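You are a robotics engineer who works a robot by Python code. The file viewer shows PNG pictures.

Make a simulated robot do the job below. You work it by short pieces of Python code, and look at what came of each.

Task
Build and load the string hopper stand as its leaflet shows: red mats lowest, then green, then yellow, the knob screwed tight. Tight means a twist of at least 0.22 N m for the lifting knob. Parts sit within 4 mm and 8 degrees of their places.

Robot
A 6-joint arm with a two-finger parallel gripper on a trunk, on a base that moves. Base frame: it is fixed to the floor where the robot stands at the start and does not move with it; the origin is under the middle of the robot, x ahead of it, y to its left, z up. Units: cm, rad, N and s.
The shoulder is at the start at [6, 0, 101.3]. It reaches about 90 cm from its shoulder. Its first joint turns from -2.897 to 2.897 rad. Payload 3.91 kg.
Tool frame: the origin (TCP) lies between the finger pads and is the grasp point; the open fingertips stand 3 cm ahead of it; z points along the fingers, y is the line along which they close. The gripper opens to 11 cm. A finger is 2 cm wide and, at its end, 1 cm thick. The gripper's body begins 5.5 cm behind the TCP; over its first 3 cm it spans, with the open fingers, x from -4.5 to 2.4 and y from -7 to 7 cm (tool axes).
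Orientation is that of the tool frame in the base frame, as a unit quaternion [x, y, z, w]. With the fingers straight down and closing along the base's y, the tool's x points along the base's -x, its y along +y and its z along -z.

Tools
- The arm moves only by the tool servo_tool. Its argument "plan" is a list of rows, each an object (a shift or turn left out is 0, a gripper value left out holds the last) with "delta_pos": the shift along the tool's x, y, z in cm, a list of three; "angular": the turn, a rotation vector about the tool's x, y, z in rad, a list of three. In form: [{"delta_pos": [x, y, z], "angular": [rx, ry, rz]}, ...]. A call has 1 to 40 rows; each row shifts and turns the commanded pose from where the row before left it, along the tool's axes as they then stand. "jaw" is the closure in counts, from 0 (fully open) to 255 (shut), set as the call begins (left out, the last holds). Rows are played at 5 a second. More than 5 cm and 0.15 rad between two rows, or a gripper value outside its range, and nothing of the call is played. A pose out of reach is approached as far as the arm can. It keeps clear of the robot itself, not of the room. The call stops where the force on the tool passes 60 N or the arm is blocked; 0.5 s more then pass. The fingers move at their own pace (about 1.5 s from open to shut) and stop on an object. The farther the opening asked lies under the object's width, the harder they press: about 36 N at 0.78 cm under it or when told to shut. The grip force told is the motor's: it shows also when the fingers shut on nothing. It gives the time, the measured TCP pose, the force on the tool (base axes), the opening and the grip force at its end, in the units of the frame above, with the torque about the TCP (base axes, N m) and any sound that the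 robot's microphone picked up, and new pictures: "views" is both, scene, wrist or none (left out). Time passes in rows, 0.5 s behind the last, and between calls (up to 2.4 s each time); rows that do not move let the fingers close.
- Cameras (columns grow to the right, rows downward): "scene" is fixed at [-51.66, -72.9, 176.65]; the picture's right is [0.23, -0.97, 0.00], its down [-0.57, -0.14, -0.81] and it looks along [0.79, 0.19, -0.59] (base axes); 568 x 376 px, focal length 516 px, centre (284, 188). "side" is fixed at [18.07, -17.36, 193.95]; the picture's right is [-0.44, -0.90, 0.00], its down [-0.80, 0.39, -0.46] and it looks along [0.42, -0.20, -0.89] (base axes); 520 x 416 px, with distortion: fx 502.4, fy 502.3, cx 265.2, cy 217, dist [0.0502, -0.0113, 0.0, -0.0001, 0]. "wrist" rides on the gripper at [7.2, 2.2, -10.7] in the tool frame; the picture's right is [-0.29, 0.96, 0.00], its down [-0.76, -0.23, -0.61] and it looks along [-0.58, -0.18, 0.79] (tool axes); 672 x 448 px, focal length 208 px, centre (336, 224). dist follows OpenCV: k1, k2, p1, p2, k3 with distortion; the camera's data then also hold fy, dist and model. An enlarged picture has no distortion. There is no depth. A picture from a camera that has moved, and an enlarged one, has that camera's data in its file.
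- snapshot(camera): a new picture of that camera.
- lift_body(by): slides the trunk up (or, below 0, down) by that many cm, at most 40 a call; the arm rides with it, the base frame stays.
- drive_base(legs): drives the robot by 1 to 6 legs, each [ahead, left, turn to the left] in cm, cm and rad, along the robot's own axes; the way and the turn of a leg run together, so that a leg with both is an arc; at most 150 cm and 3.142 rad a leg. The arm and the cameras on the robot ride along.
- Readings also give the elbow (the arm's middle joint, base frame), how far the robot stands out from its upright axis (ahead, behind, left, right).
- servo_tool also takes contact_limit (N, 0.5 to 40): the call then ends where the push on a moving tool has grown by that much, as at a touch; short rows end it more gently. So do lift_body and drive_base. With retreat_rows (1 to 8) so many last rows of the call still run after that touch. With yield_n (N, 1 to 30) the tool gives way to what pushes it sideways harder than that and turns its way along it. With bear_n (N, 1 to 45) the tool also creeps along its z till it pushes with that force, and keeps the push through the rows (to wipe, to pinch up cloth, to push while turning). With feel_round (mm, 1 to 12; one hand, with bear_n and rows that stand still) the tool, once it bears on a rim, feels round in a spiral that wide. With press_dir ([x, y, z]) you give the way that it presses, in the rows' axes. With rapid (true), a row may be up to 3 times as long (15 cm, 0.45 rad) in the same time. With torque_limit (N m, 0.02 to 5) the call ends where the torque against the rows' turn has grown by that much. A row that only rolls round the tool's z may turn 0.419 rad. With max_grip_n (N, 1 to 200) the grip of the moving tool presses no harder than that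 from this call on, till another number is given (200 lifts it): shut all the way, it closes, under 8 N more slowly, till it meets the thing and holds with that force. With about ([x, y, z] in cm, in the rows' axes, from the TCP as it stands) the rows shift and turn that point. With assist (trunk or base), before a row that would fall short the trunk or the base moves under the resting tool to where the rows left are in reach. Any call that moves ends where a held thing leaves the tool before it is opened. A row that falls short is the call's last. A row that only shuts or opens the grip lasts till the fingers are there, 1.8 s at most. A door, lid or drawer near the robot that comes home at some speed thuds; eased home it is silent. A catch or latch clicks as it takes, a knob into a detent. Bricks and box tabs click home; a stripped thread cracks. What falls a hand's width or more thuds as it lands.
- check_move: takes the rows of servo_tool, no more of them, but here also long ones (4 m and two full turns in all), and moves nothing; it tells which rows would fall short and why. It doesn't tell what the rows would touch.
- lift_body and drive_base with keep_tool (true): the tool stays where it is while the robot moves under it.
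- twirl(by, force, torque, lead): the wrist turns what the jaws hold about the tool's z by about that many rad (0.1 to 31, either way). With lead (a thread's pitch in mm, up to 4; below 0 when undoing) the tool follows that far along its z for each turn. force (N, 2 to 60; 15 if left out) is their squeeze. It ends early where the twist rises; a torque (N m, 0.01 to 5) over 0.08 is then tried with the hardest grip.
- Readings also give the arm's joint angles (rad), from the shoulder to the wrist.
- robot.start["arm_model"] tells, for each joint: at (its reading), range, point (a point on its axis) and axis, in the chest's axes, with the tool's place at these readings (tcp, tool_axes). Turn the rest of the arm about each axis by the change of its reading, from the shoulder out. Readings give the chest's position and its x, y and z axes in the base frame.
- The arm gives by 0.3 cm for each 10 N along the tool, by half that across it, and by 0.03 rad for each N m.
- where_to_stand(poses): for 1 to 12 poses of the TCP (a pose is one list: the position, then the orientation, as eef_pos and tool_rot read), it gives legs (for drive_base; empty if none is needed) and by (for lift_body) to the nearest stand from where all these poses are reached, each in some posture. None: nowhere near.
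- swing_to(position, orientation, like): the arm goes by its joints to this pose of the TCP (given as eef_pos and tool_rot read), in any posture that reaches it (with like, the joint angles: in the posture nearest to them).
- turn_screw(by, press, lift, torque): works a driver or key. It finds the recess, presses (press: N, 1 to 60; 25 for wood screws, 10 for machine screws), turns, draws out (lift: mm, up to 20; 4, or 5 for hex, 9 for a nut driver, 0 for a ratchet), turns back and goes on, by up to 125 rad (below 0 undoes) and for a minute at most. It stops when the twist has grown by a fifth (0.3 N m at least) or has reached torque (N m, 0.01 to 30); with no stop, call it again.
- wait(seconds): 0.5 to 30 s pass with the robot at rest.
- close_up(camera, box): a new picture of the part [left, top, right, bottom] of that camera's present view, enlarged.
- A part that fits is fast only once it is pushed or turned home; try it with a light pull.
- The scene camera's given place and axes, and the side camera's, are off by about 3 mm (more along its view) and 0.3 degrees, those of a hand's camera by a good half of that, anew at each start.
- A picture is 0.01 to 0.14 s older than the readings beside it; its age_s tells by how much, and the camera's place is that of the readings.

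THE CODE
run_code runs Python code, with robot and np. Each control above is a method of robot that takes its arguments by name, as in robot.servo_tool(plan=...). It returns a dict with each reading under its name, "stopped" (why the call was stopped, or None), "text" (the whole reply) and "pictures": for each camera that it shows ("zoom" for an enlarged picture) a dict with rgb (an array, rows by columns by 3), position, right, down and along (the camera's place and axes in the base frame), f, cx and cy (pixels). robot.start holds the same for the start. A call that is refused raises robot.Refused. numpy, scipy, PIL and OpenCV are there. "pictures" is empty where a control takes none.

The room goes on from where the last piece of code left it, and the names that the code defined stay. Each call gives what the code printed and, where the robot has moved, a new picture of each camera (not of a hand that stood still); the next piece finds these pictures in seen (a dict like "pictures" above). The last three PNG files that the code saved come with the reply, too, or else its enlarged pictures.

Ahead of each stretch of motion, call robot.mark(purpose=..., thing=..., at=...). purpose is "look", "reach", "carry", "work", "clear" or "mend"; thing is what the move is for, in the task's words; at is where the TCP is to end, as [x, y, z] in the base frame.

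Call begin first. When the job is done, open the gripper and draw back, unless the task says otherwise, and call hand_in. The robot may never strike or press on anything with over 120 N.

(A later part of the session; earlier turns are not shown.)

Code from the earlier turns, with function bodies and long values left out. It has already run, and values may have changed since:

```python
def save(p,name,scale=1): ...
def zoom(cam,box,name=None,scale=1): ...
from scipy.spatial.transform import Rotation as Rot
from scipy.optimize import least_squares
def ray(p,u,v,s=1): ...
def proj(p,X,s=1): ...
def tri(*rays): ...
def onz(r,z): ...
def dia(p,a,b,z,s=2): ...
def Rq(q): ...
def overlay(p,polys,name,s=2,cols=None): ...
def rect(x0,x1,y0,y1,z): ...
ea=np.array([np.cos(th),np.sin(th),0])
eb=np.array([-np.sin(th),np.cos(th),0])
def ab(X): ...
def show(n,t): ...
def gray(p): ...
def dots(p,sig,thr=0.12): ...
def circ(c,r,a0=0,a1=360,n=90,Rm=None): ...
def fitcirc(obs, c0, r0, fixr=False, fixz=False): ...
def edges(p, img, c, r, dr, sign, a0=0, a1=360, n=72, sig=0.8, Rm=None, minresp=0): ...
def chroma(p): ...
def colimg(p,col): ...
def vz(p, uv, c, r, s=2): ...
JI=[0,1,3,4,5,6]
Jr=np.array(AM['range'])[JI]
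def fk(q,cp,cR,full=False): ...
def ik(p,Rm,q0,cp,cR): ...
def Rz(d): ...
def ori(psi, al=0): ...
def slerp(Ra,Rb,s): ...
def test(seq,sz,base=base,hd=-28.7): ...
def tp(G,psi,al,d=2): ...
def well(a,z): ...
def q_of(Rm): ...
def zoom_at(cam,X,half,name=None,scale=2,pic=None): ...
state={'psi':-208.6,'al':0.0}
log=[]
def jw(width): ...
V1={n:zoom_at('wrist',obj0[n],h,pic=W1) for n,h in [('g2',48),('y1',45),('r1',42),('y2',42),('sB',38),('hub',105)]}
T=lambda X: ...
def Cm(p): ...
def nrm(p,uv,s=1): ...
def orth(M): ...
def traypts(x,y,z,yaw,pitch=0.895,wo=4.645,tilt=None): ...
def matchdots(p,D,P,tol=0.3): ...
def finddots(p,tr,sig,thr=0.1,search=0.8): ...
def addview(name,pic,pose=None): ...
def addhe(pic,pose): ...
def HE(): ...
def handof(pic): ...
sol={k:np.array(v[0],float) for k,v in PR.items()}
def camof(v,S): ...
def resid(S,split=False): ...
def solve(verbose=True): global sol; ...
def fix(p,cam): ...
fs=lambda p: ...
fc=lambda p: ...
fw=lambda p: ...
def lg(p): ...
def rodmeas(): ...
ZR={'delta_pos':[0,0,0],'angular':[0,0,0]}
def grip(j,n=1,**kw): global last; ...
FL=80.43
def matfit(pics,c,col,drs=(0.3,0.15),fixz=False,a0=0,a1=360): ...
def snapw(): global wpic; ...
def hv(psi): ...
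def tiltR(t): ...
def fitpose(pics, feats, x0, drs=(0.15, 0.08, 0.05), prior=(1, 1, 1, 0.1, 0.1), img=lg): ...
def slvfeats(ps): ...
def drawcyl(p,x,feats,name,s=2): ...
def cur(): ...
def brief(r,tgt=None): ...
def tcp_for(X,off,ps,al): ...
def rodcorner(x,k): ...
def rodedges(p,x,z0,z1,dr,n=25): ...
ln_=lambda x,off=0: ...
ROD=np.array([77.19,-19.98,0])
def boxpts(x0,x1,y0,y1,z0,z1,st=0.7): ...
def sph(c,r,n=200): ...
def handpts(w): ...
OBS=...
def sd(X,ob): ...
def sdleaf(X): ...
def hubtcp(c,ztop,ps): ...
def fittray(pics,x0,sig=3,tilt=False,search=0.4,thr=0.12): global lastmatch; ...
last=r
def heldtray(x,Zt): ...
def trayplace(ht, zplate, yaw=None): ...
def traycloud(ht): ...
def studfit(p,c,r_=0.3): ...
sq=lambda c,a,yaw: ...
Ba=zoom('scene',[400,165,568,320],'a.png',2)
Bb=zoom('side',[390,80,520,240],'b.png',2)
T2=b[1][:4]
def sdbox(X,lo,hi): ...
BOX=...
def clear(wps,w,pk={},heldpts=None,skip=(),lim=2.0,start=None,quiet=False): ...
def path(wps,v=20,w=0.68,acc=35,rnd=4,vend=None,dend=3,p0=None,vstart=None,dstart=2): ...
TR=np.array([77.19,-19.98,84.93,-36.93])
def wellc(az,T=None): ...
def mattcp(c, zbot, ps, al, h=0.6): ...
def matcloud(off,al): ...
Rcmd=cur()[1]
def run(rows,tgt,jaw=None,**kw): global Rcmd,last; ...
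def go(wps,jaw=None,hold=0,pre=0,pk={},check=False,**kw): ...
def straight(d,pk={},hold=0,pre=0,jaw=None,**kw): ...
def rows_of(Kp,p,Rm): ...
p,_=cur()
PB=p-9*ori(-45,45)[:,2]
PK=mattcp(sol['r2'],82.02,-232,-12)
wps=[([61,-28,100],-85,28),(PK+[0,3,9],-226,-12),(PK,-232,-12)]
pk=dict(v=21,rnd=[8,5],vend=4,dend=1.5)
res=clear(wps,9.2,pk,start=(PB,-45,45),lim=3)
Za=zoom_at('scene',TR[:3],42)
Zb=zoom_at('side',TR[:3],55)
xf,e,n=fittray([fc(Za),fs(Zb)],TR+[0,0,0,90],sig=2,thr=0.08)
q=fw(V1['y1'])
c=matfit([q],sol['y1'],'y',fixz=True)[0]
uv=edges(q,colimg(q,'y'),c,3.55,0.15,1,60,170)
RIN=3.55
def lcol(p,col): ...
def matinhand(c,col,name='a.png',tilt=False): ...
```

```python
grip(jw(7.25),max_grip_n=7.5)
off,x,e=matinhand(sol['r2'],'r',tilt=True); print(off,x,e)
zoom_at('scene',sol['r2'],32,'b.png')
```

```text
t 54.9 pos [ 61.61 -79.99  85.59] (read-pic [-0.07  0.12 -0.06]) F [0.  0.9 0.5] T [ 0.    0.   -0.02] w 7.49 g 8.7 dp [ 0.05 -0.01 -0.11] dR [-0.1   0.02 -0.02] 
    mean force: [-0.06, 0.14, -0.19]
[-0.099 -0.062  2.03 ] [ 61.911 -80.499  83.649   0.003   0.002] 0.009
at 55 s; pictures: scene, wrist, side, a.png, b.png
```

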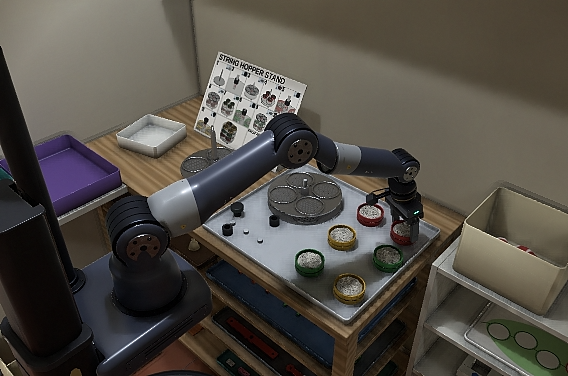

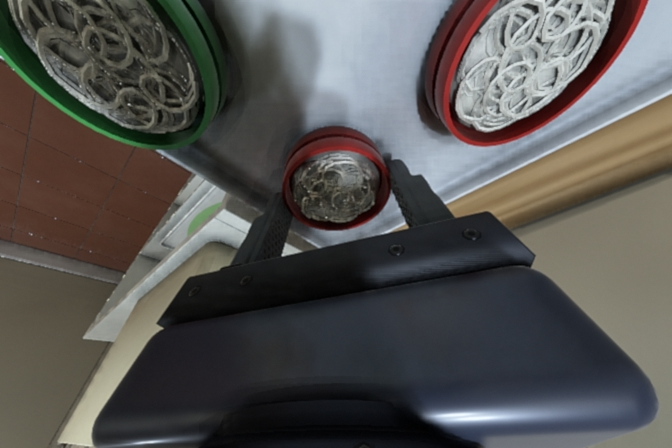

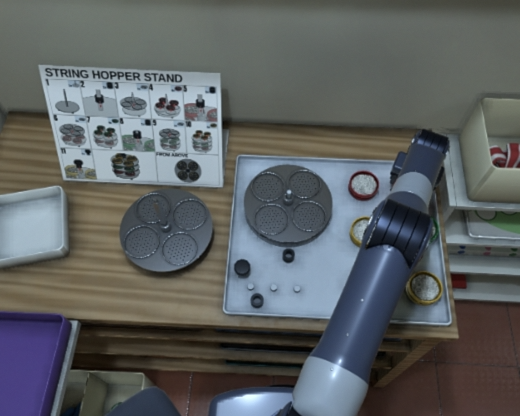

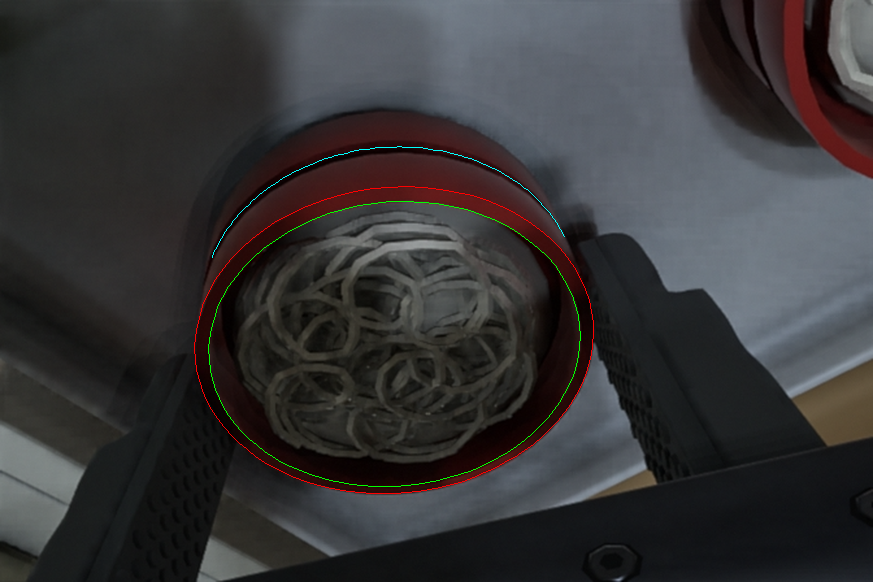

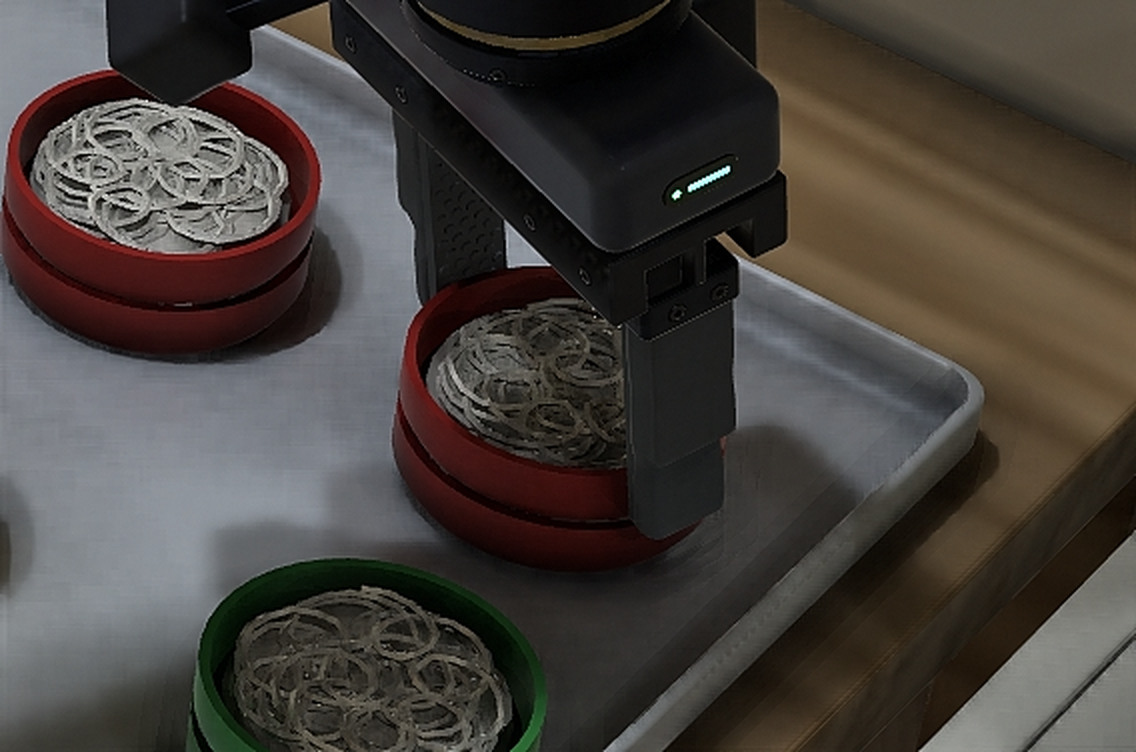

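```python
TR=np.array([77.203,-19.969,84.875,52.986-90]); OBS['tier']=(ROD[:2],11.15,82,TR[2]+.4)
def matcloud(off,al): return off+np.vstack([circ([0,0,z-1.6],r_,n=40) for z,r_ in ((0,3.4),(0.3,3.8),(1.6,3.8),(0,2),(0,.5))])@ori(0,al)
def over(c,dz,off,ps,al): return np.asarray(c,float)+[0,0,1.6+dz]-ori(ps,al)@off
OBS['r2']=(sol['r2'][:2],3.8,80,82.02)
p,_=cur(); c,a=wellc(98); ps,al=-262,-12; PW=over(c,1.0,off,ps,al); print(c,a,PW)
wps=[(p+[0.3,1,8.5],-232,al),([66,-24,PW[2]+6.5],-252,al),(PW+[-1,1.5,6.5],ps,al),(PW,ps,al)]; pk=dict(v=20,rnd=[5,8,4],vend=5,dend=1.5,vstart=6,dstart=1,acc=30)
res=clear(wps,7.6,pk,heldpts=matcloud(off,al),lim=3)
```

```text
[ 76.285 -13.425  84.875] 97.98599999999999 [ 76.274 -12.902  89.44 ]
rows 25 ik err 0.00 joint margins [118.  44.  34. 149.  46.  67.] min|J5| 46 near: {'fing-r1': (2.16, 0.0), 'fing-r2': (0.43, 0.0), 'fing-rimR': (1.58, 0.0), 'fing-floor': (2.01, 0.0), 'held-r2': (0.0, 0.0), 'held-rimR': (2.37, 0.0), 'held-floor': (1.59, 0.0), 'body-rod': (2.39, 0.75), 'fing-rod': (1.15, 0.76), 'held-rod': (1.66, 0.8), 'held-slv1': (1.54, 1.0), 'held-tier': (0.6, 1.0), 'fing-tier': (1.02, 1.0)}
at 55 s; pictures: none, as the robot has not moved
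```

```python
wps=[(p+[0.3,1,8.5],-232,al),([65.5,-17,PW[2]+6.5],-256,al),(PW+[-0.3,1.2,5.5],ps,al),(PW,ps,al)]; pk=dict(v=20,rnd=[5,6,4],vend=5,dend=1.5,vstart=6,dstart=1,acc=30)
res=clear(wps,7.6,pk,heldpts=matcloud(off,al),lim=3)
assert min(v[0] for k,v in res.items() if k[1]=='rod')>1.6
robot.mark(purpose='carry',thing='red mat',at=(PW-[0,0,1]).tolist())
go(wps,pk=pk)
def overwell(c,col,off,extra=True):
    p,Rm=handof(wpic); o2,x,e=matinhand(p+Rm@off,col,tilt=True); p,Rm=cur(); top=p+Rm@o2
    print('in hand',o2,'slip',(o2-off).round(2),'tilt',np.degrees(x[3:]).round(1),'mat - well (robot)',(top-c-[0,0,1.6]).round(2))
    Za=zoom_at('scene',top,32,'b.png'); Zb=zoom_at('side',top,35,'c.png')
    return o2,top,Za,Zb
off,top,Za,Zb=overwell(c,'r',off)
overlay(fc(Za),[circ(top,3.8),circ(c+[0,0,.4],3.97)],'b.png'); overlay(fs(Zb),[circ(top,3.8),circ(c+[0,0,.4],3.97)],'c.png')
```

```text
rows 26 ik err 0.00 joint margins [118.  44.  34. 149.  47.  68.] min|J5| 45 near: {'fing-r1': (2.16, 0.0), 'fing-r2': (0.43, 0.0), 'fing-rimR': (1.58, 0.0), 'fing-floor': (2.01, 0.0), 'held-r2': (0.0, 0.0), 'held-rimR': (2.37, 0.0), 'held-floor': (1.59, 0.0), 'held-rod': (1.99, 1.0), 'held-slv1': (1.54, 1.0), 'held-tier': (0.6, 1.0), 'fing-tier': (1.02, 1.0)}
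t 61.1 pos [ 76.26 -13.23  89.43] (read-pic [-0.05  0.21 -0.03]) F [-0.8 -0.3 -0.8] T [ 0.03 -0.01 -0.03] w 7.49 g 8.7 dp [-0.02 -0.33 -0.01] dR [-0.12  0.06  0.01] 
in hand [-0.187 -0.067  2.103] slip [-0.09 -0.01  0.07] tilt [-0.3 -0. ] mat - well (robot) [-0.01 -0.43  0.93]
at 61 s; pictures: scene, wrist, side, a.png, b.png, c.png
```

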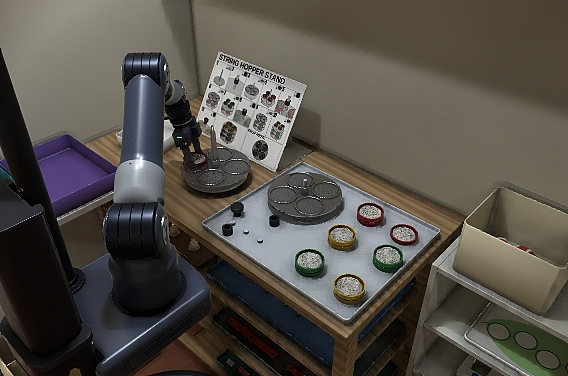

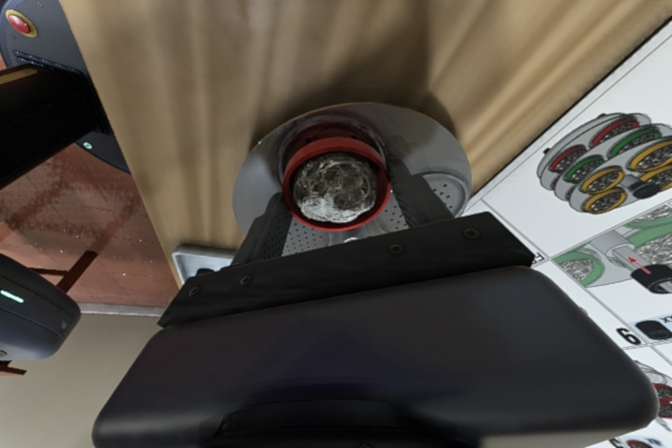

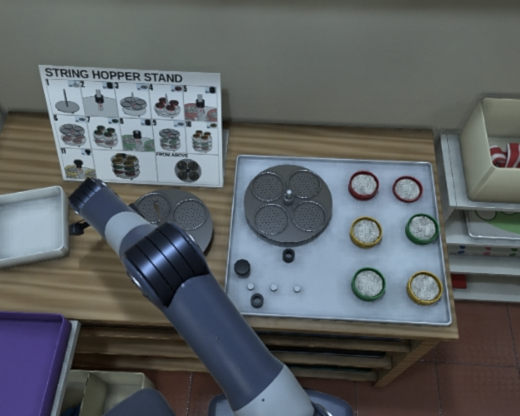

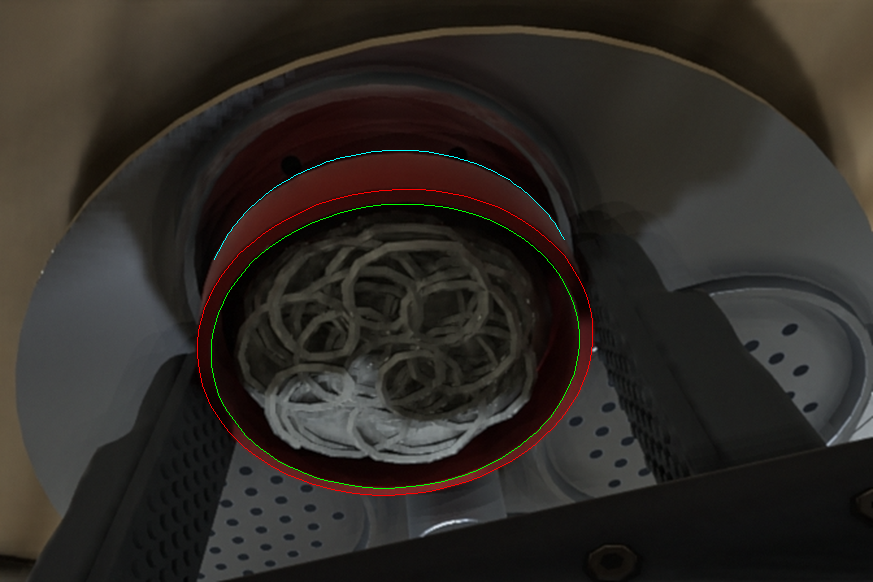

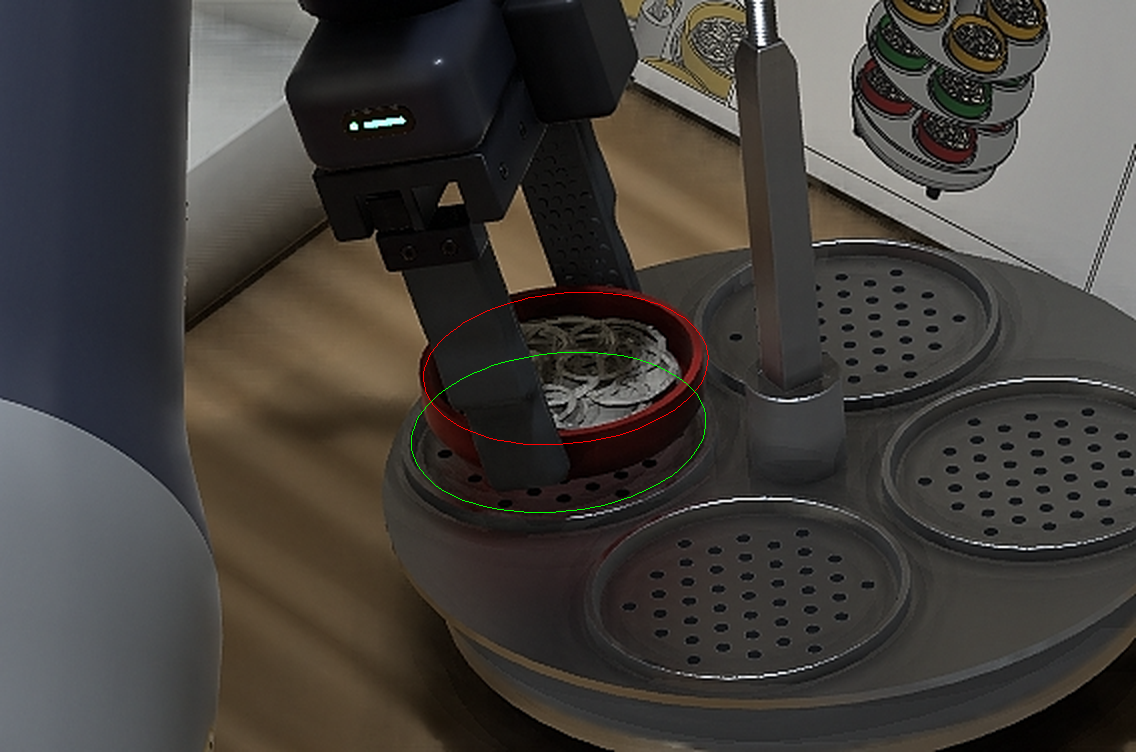

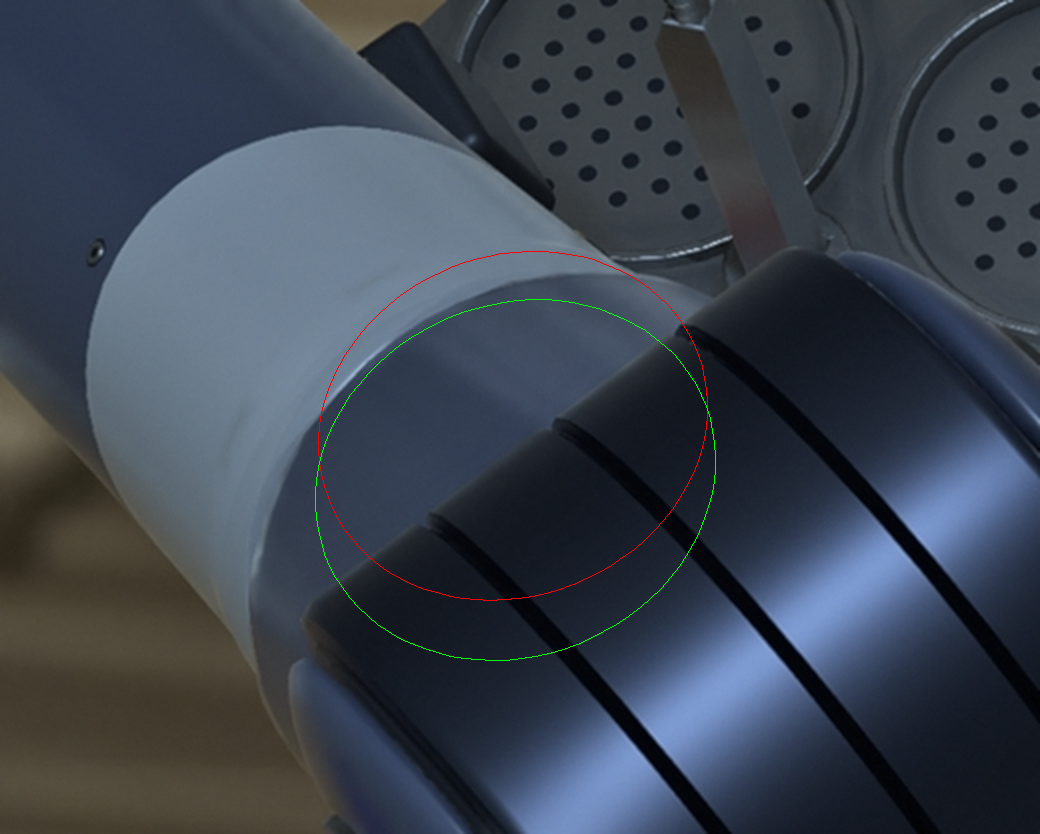

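```python
off=np.array([-0.085,-0.058,2.02])
def relwell(az,col,off,TRn=None,show=True):
    # mat's underside less the well's middle: by the robot's pose, the wrist picture, the fixed cameras
    TRn=TR if TRn is None else TRn
    c,a=wellc(az,TRn); p,Rm=cur(); top=p+Rm@off; out={'robot':top-c-[0,0,1.6]}
    Z=zoom('wrist',[186,70,516,290]); ph,Rh=handof(Z)
    try:
        x,e,n=fittray([fw(Z)],TRn+[0,0,0,yawk],sig=1.8,thr=0.1,search=0.25)
        if n[0]>25 and e<0.03: out['wrist']=ph+Rh@off-wellc(az,x[:4]-[0,0,0,yawk])[0]-[0,0,1.6]
        print('  wrist tray',(x[:4]-TRn-[0,0,0,yawk]).round(2),e,n)
    except Exception as ex: print('  no wrist fit',ex)
    Za=zoom_at('scene',top,32); Zb=zoom_at('side',top,35); pol=[]
    for nm,q in (('scene',fc(Za)),('side',fs(Zb))):
        va=np.degrees(np.arctan2(*(top-q['position'])[1::-1])); I=colimg(q,col); x=top.copy()
        for dr in (0.3,0.15):
            uv=[edges(q,I,x,3.8,dr,-1,va-95,va+95,40,minresp=0.25),edges(q,I,x,RIN,dr,1,va+125,va+235,24,minresp=0.25)]
            if len(uv[0])<8 or len(uv[1])<4: x=None; break
            X=[np.array([onz(ray(q,*u),top[2]) for u in U])[:,:2] for U in uv]
            s=least_squares(lambda y:np.r_[np.linalg.norm(X[0]-y,axis=1)-3.8,np.linalg.norm(X[1]-y,axis=1)-RIN],x[:2],loss='cauchy',f_scale=0.03); x=np.r_[s.x,top[2]]
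        if x is not None and (np.abs(s.fun)<0.05).sum()>22: out[nm]=x-c-[0,0,1.6]
        if show: overlay(q,[circ(top if x is None else x,3.8),circ(c+[0,0,.4],3.97)],{'scene':'b.png','side':'c.png'}[nm],1.4)
    if show: overlay(fw(Z),[circ(ph+Rh@off,3.8)],'a.png',1.4)
    print('  ',{k:v.round(2).tolist() for k,v in out.items()}); return out
yawk=90
o=relwell(98,'r',off)
```

```text
wrist tray [-0.17 -0.21 -0.01 -0.12] 0.0291 [77]
   {'robot': [-0.02, -0.32, 0.99], 'wrist': [0.16, -0.21, 1.02], 'scene': [0.26, -0.16, 0.99]}
at 61 s; pictures: b.png, c.png, a.png
```

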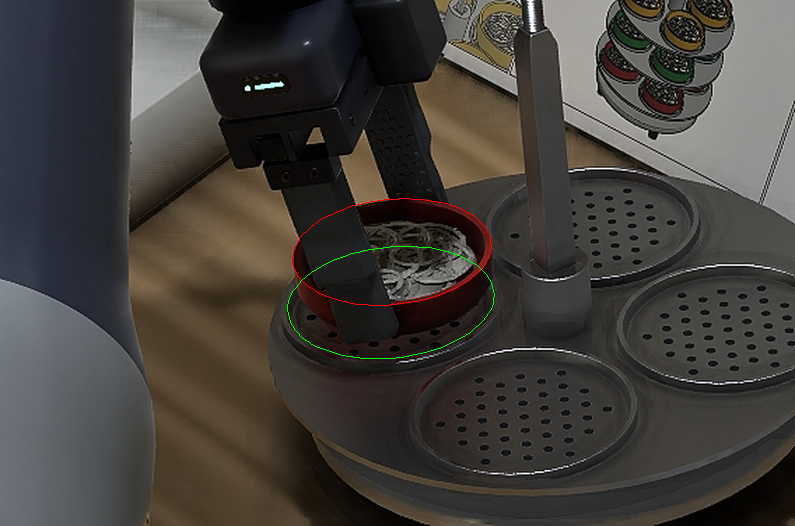

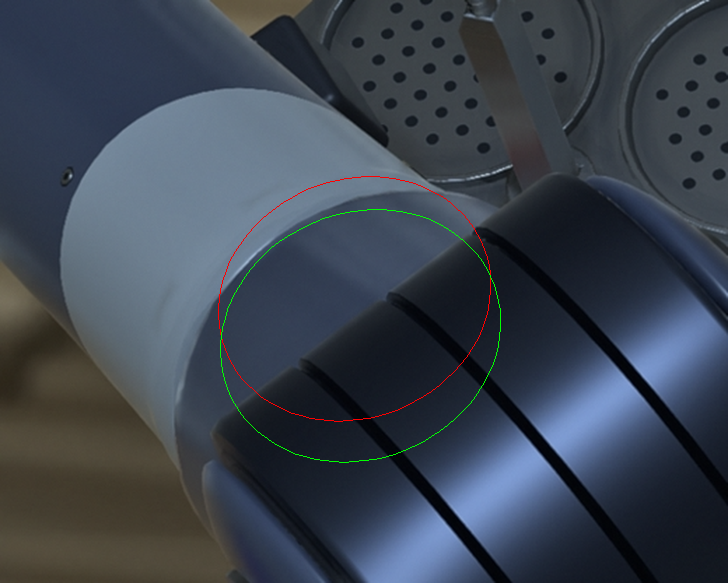

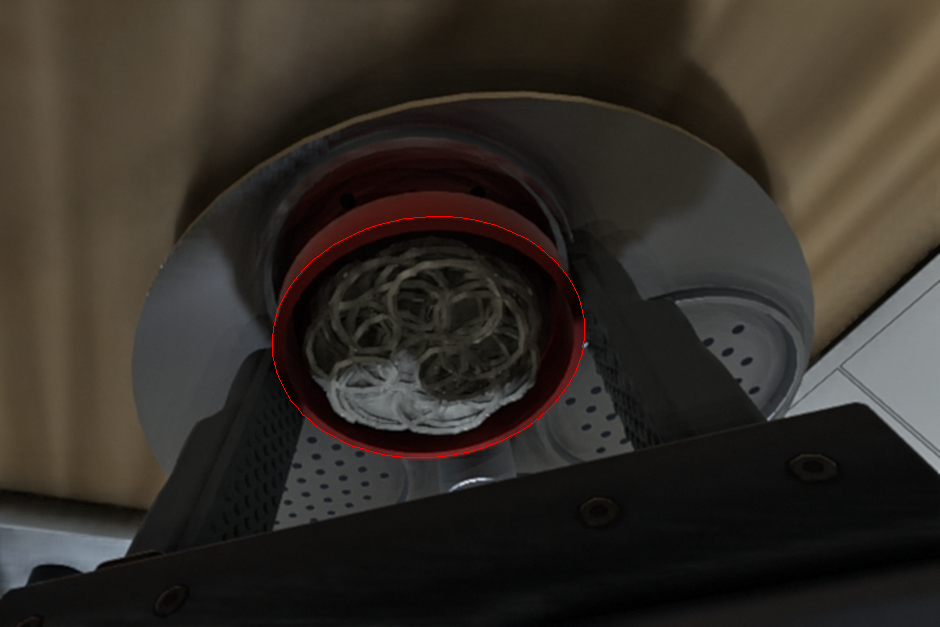

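```python
def setdown(d,gap=0.06):
    # sideways part first, then straight down; d is the mat's underside less the well's middle
    dz=-(d[2]-gap); V=[np.array([-d[0]*.7,-d[1]*.7,dz*.2]),np.array([-d[0]*.3,-d[1]*.3,dz*.35]),np.array([0,0,dz*.3]),np.array([0,0,dz*.15])]
    tgt=np.r_[cur()[0]+sum(V),state['psi'],state['al']]
    return run([{'delta_pos':(Rcmd.T@v).round(4).tolist(),'angular':[0,0,0]} for v in V],tgt)
setdown(np.array([0.15,-0.21,1.01]))
o=relwell(98,'r',off)
```

```text
t 62.3 pos [ 76.15 -12.83  88.52] (read-pic [ 0.25  0.03 -0.18]) F [-0.3 -0.5 -0.6] T [ 0.01  0.02 -0.03] w 7.49 g 9.2 dp [0.04 0.19 0.04] dR [-0.08  0.06  0.09] 
  wrist tray [-0.21 -0.1   0.07 -0.05] 0.0438 [76]
   {'robot': [-0.12, 0.09, 0.08], 'scene': [0.02, 0.19, 0.08]}
at 62 s; pictures: scene, wrist, side, b.png, c.png, a.png
```

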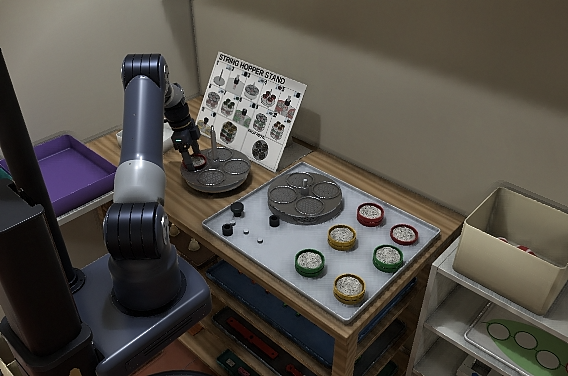

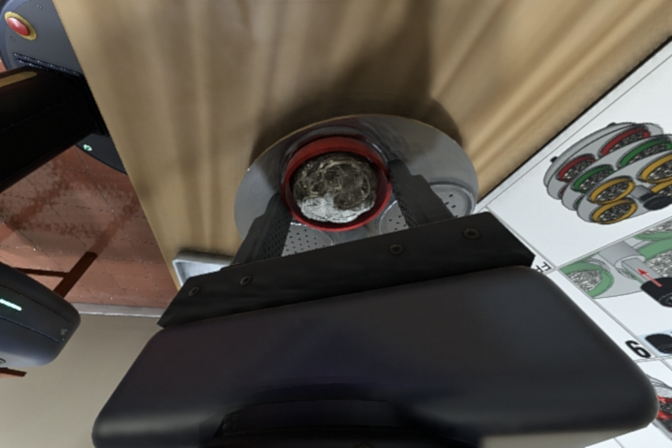

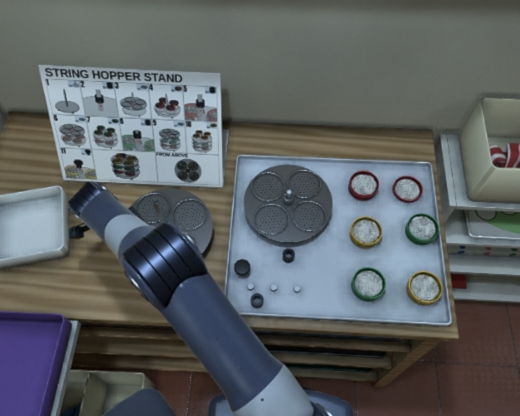

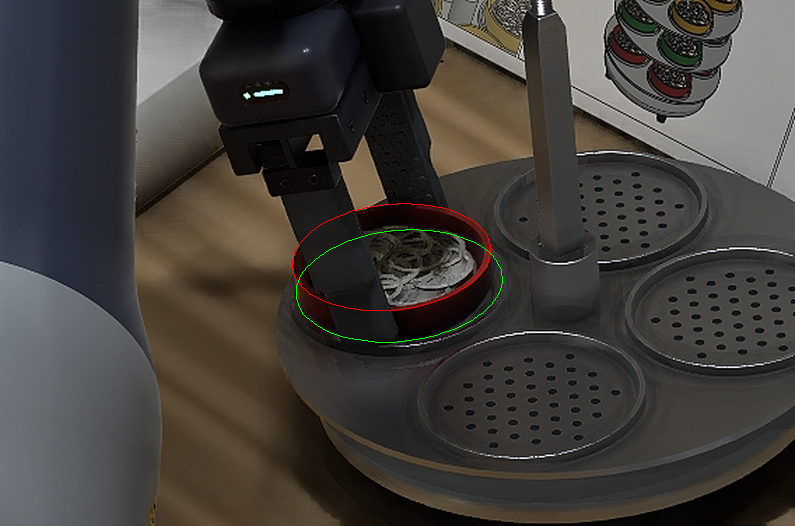

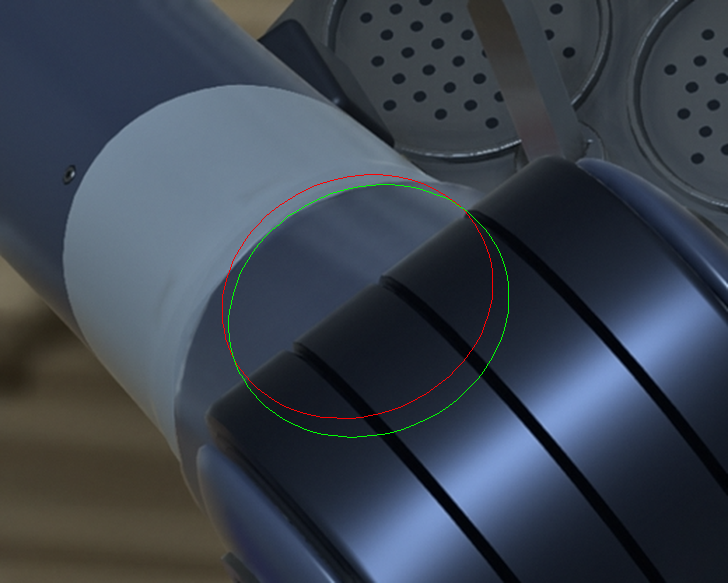

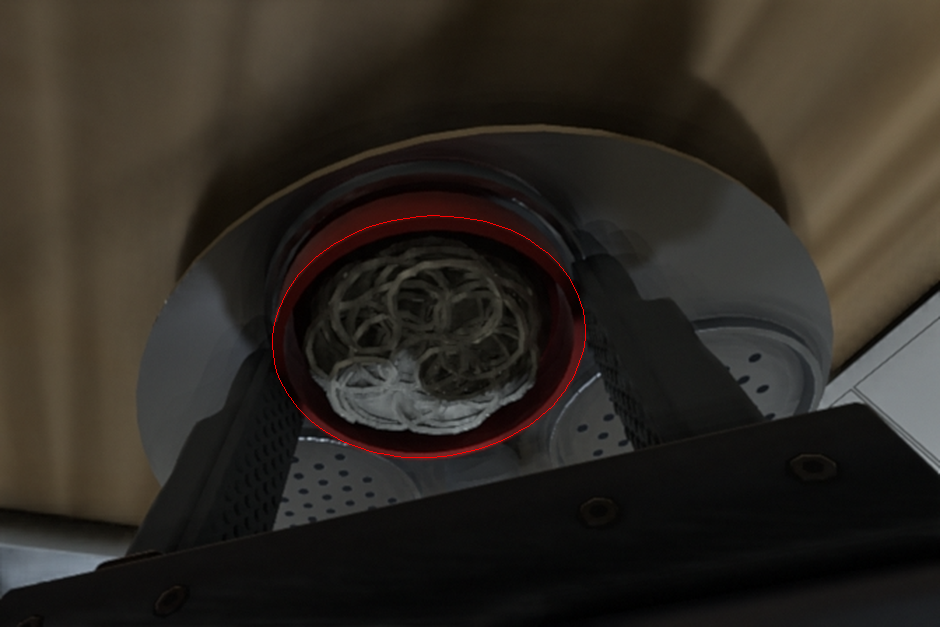

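```python
def nudge(v,n=2,jaw=None,**kw):
    v=np.array(v,float); tgt=np.r_[cur()[0]+v,state['psi'],state['al']]
    return run([{'delta_pos':(Rcmd.T@v).round(4).tolist(),'angular':[0,0,0]}]+[ZR]*(n-1),tgt,jaw,**kw)
nudge([-0.02,-0.13,-0.05],n=1)
o=relwell(98,'r',off)
```

```text
t 62.7 pos [ 76.11 -12.84  88.42] (read-pic [-0.09  0.1  -0.03]) F [-0.2  0.6 -1.2] T [-0.01  0.   -0.01] w 7.49 g 9.3 dp [-0.02  0.11 -0.04] dR [-0.06  0.08 -0.02] 
  wrist tray [-0.13  0.01 -0.05 -0.11] 0.0421 [77]
   {'robot': [-0.16, 0.08, -0.01], 'scene': [0.18, 0.15, -0.01]}
at 63 s; pictures: scene, wrist, side, b.png, c.png, a.png
```

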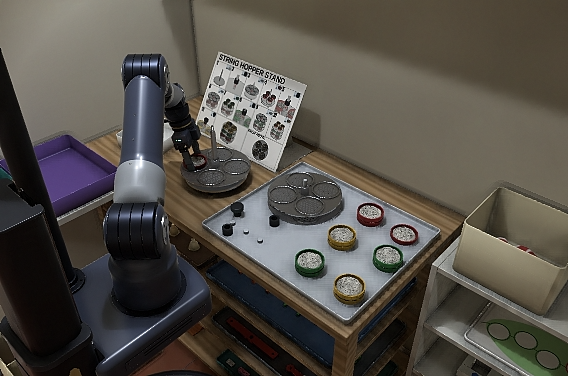

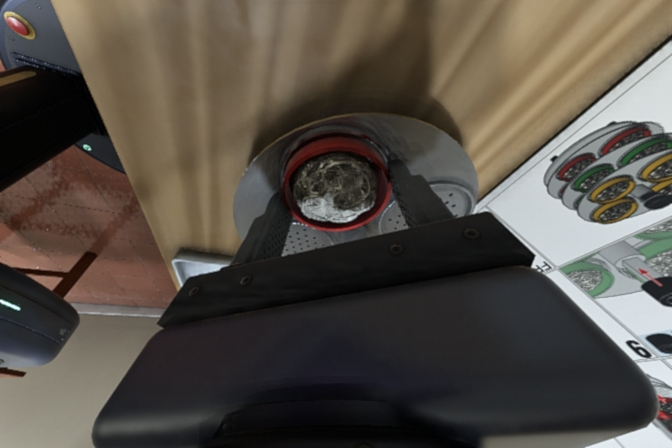

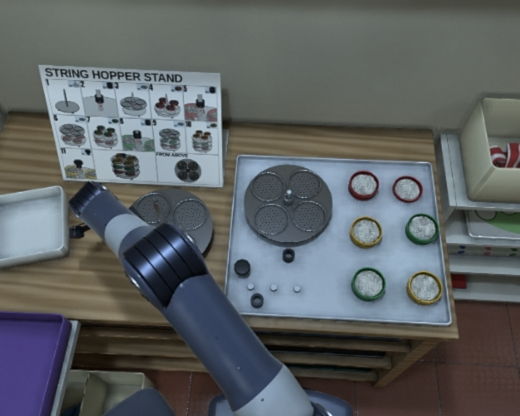

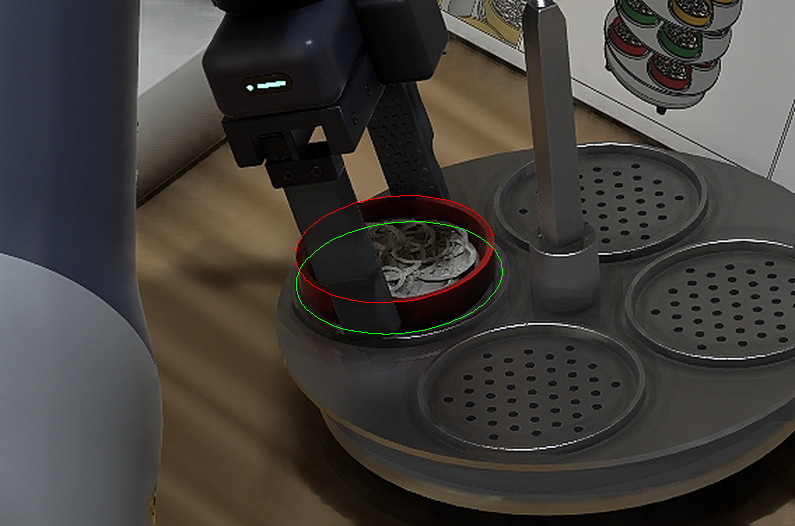

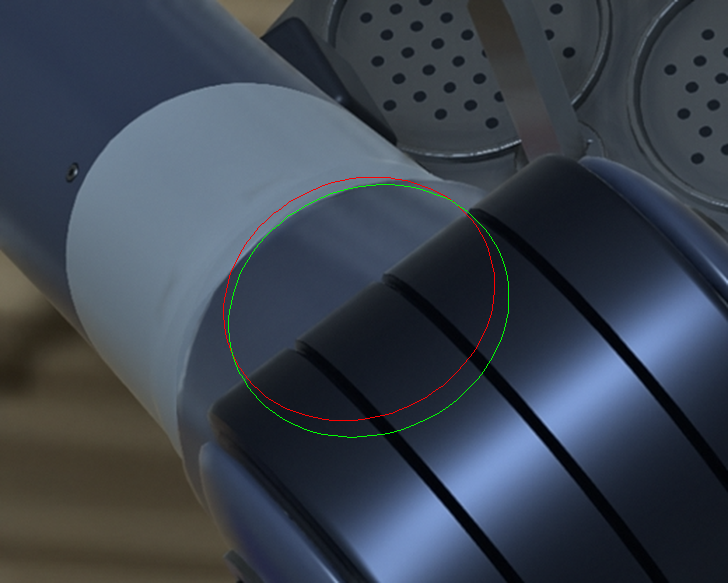

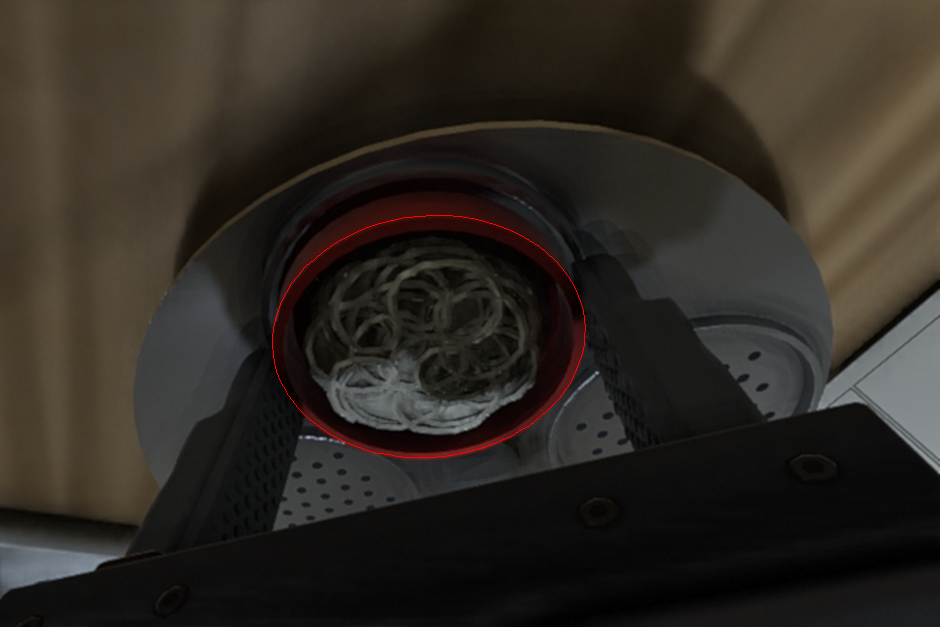

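```python
def release(thing,up=7,w=8.7,back=0):
    p,_=cur(); PB=p+[0,0,up]+back*hv(state['psi']); robot.mark(purpose='clear',thing=thing,at=PB.tolist())
    return go([(PB,state['psi'],state['al'])],jaw=jw(w),pre=2,pk=dict(v=14,vstart=5,dstart=1))
def matat(c,col,nm=None):
    Za=zoom_at('scene',c,32); Zb=zoom_at('side',c,35); r_=matfit([fc(Za),fs(Zb)],c,col,drs=(0.35,0.2,0.12))
    if nm: overlay(fs(Zb),[circ(r_[0],3.8)],nm,1.4)
    return r_
low=matat(np.r_[sol['r2'][:2],82.02],'r'); print(low,sol['r2']); cl=np.r_[low[0][:2],82.02]
OBS['w_left']=(c[:2],3.8,84,TR[2]+1.6); OBS['r2']=(cl[:2],3.8,80,82.02)
p,_=cur(); PB=p+[0,0,7]; PK=mattcp(cl,FL,-242,-12)
wps=[([65.5,-16,96],-258,-12),(PK+[0,3,10],-242,-12),(PK,-242,-12)]; pk=dict(v=21,rnd=[7,5],vend=4,dend=2)
res=clear(wps,8.9,pk,start=(PB,-262,-12),lim=3); assert min(v[0] for v in res.values())>0.4 and min([v[0] for k,v in res.items() if k[1]=='rod']+[9])>1.3
release('red mat',w=8.9)
robot.mark(purpose='reach',thing='red mat',at=PK.tolist())
go(wps,pk=pk)
print(matinhand(cl,'r'),cl)
print('left mat',matat(c+[0,0,1.6],'r','b.png')[0]-c-[0,0,1.6])
```

```text
(array([ 61.902, -80.413,  82.006]), 0.007, [72, 72]) [ 61.895 -80.41   83.612]
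rows 24 ik err 0.00 joint margins [119.  42.  33. 149.  44.  69.] min|J5| 46 near: {'fing-r1': (1.77, 0.93), 'fing-r2': (0.53, 0.94), 'fing-rimR': (1.06, 1.0), 'fing-floor': (0.54, 1.0)}
t 64.9 pos [ 76.22 -12.88  95.49] (read-pic [ 0.11  0.13 -0.04]) F [-0.8 -0.5  0.1] T [ 0.02  0.01 -0.01] w 8.89 g 0.1 dp [ 0.11 -0.04  0.07] dR [-0.07  0.16  0.08] 
t 70.6 pos [ 61.45 -79.98  84.15] (read-pic [-0.09  0.1  -0.16]) F [-0.2  0.3  0.2] T [-0.01 -0.02  0.  ] w 8.89 g 0.1 dp [-0.19 -0.05  0.04] dR [ 0.31  0.08 -0.05] 
(array([-0.147,  0.089,  2.313]), array([ 61.862, -80.526,  81.992,  -0.   ,   0.   ]), 0.0109) [ 61.902 -80.413  82.02 ]
left mat [ 0.031  0.052 -0.021]
at 71 s; pictures: scene, wrist, side, a.png, b.png
```

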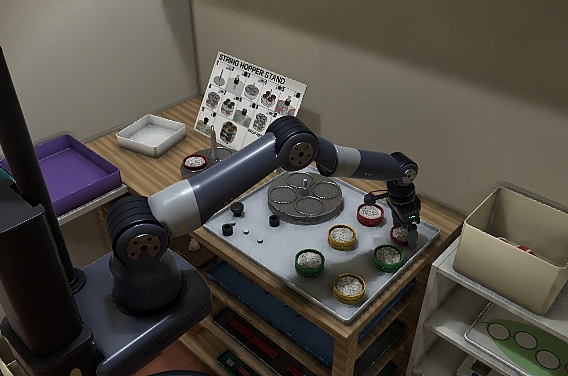

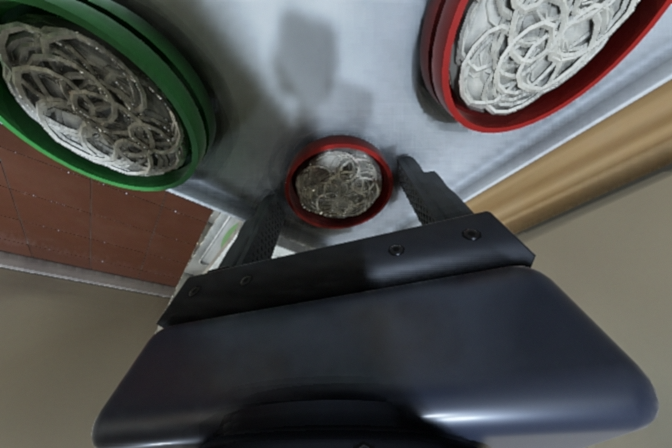

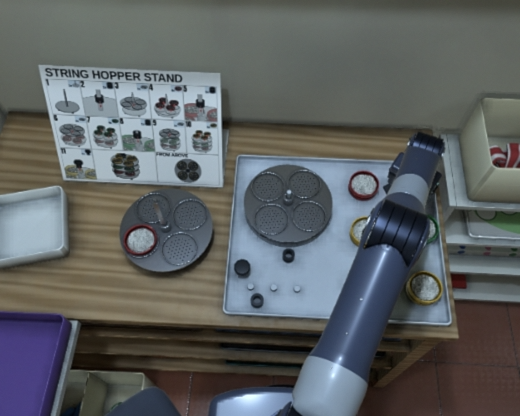

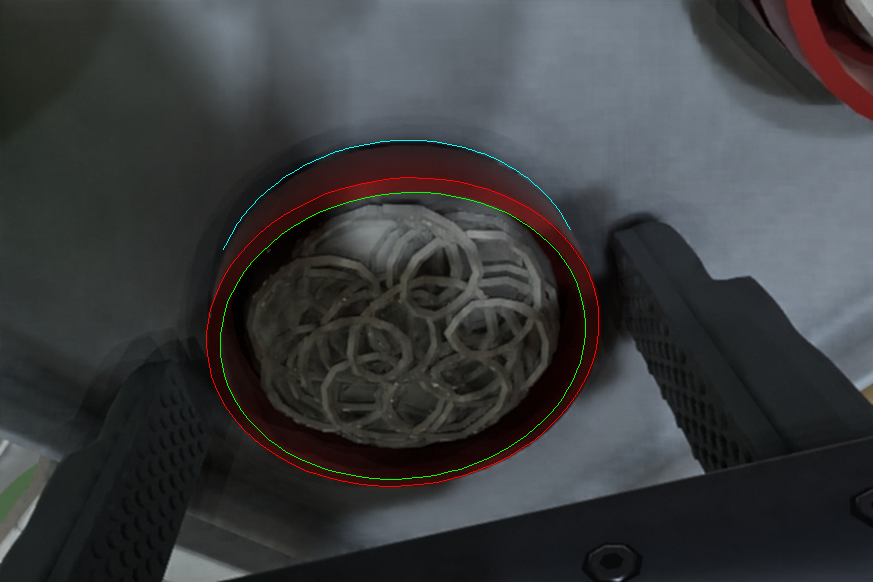

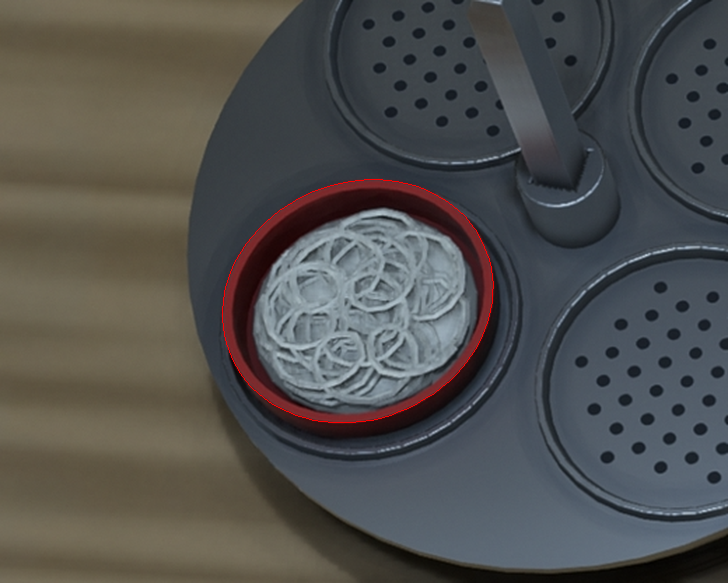

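```python
def closemat(c,col,zwant=2.02):
    o0,x,e=matinhand(c,col); assert e<0.025 and np.linalg.norm(o0-[0,0,2])<0.7,(o0,e)
    Rm=cur()[1]; v=Rm@np.array([0,o0[1]+0.055,0])+[0,0,-(o0[2]-zwant)*0.9]
    nudge(v,n=5,jaw=jw(7.25),max_grip_n=7.5)
    o1,x,e=matinhand(c,col); print('  before',o0,'held',o1,e)
    assert 7.35<last['grip_width']<7.62 and last['gripper_force']>3 and e<0.025 and o1[2]<2.45 and abs(o1[0])<0.45
    return o1
def carry(wps,pk,off,al,thing,skip=()):
    res=clear(wps,7.6,pk,heldpts=matcloud(off,al),lim=2.5,skip=skip)
    bad={k:v for k,v in res.items() if 0.04<v[1]<0.86 and v[0]<(1.0 if k[1]!='rod' else 1.0) or (v[0]<0.3 and v[1]>0.04)}; assert not bad,bad
    robot.mark(purpose='carry',thing=thing,at=(np.array(wps[-1][0])-[0,0,1]).tolist()); go(wps,pk=pk,hold=1)
    return cur()[0]-np.array(wps[-1][0])
off=closemat(cl,'r'); del OBS['r2']
p,_=cur(); c,a=wellc(188); ps,al=-174,-12; PW=over(c,1.0,off,ps,al)
wps=[(p+[0.3,1,10],-240,al),(PW+[-0.6,-4,6],ps-5,al),(PW,ps,al)]; pk=dict(v=20,rnd=[6,5],vend=5,dend=1.5,vstart=6,dstart=1,acc=30)
dp=carry(wps,pk,off,al,'red mat')
o=relwell(188,'r',off)
```

```text
t 72.1 pos [ 61.51 -79.89  83.93] (read-pic [-0.05  0.06  0.04]) F [ 0.2 -0.1 -0.4] T [ 0.02 -0.02  0.  ] w 7.45 g 9.2 dp [-0.06  0.02  0.05] dR [ 0.27 -0.26 -0.07] 
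    mean force: [0.14, 0.06, 0.02]
  before [-0.147  0.089  2.313] held [-0.286 -0.072  2.027] 0.0065
rows 22 ik err 0.00 joint margins [130.  43.  34. 162.  54. 161.] min|J5| 35 near: {'fing-r1': (2.28, 0.01), 'fing-rimR': (1.57, 0.0), 'fing-floor': (0.36, 0.0), 'held-rimR': (2.23, 0.0), 'held-floor': (-0.02, 0.0), 'held-slv1': (1.5, 1.0), 'held-rod': (1.95, 1.0), 'held-tier': (0.6, 1.0), 'fing-tier': (0.98, 1.0), 'held-w_left': (1.76, 1.0), 'fing-w_left': (2.02, 1.0)}
t 77.4 pos [ 70.16 -20.89  89.13] (read-pic [-0.18  0.05 -0.1 ]) F [-0.5  0.3 -0.4] T [-0.01 -0.01 -0.01] w 7.45 g 9.0 dp [ 0.21  0.   -0.27] dR [-0.16  0.22 -0.29] 
  wrist tray [ 0.15 -0.17 -0.06  0.02] 0.0443 [67]
   {'robot': [0.2, -0.01, 0.73], 'scene': [0.21, 0.11, 0.73]}
at 77 s; pictures: scene, wrist, side, b.png, c.png, a.png
```

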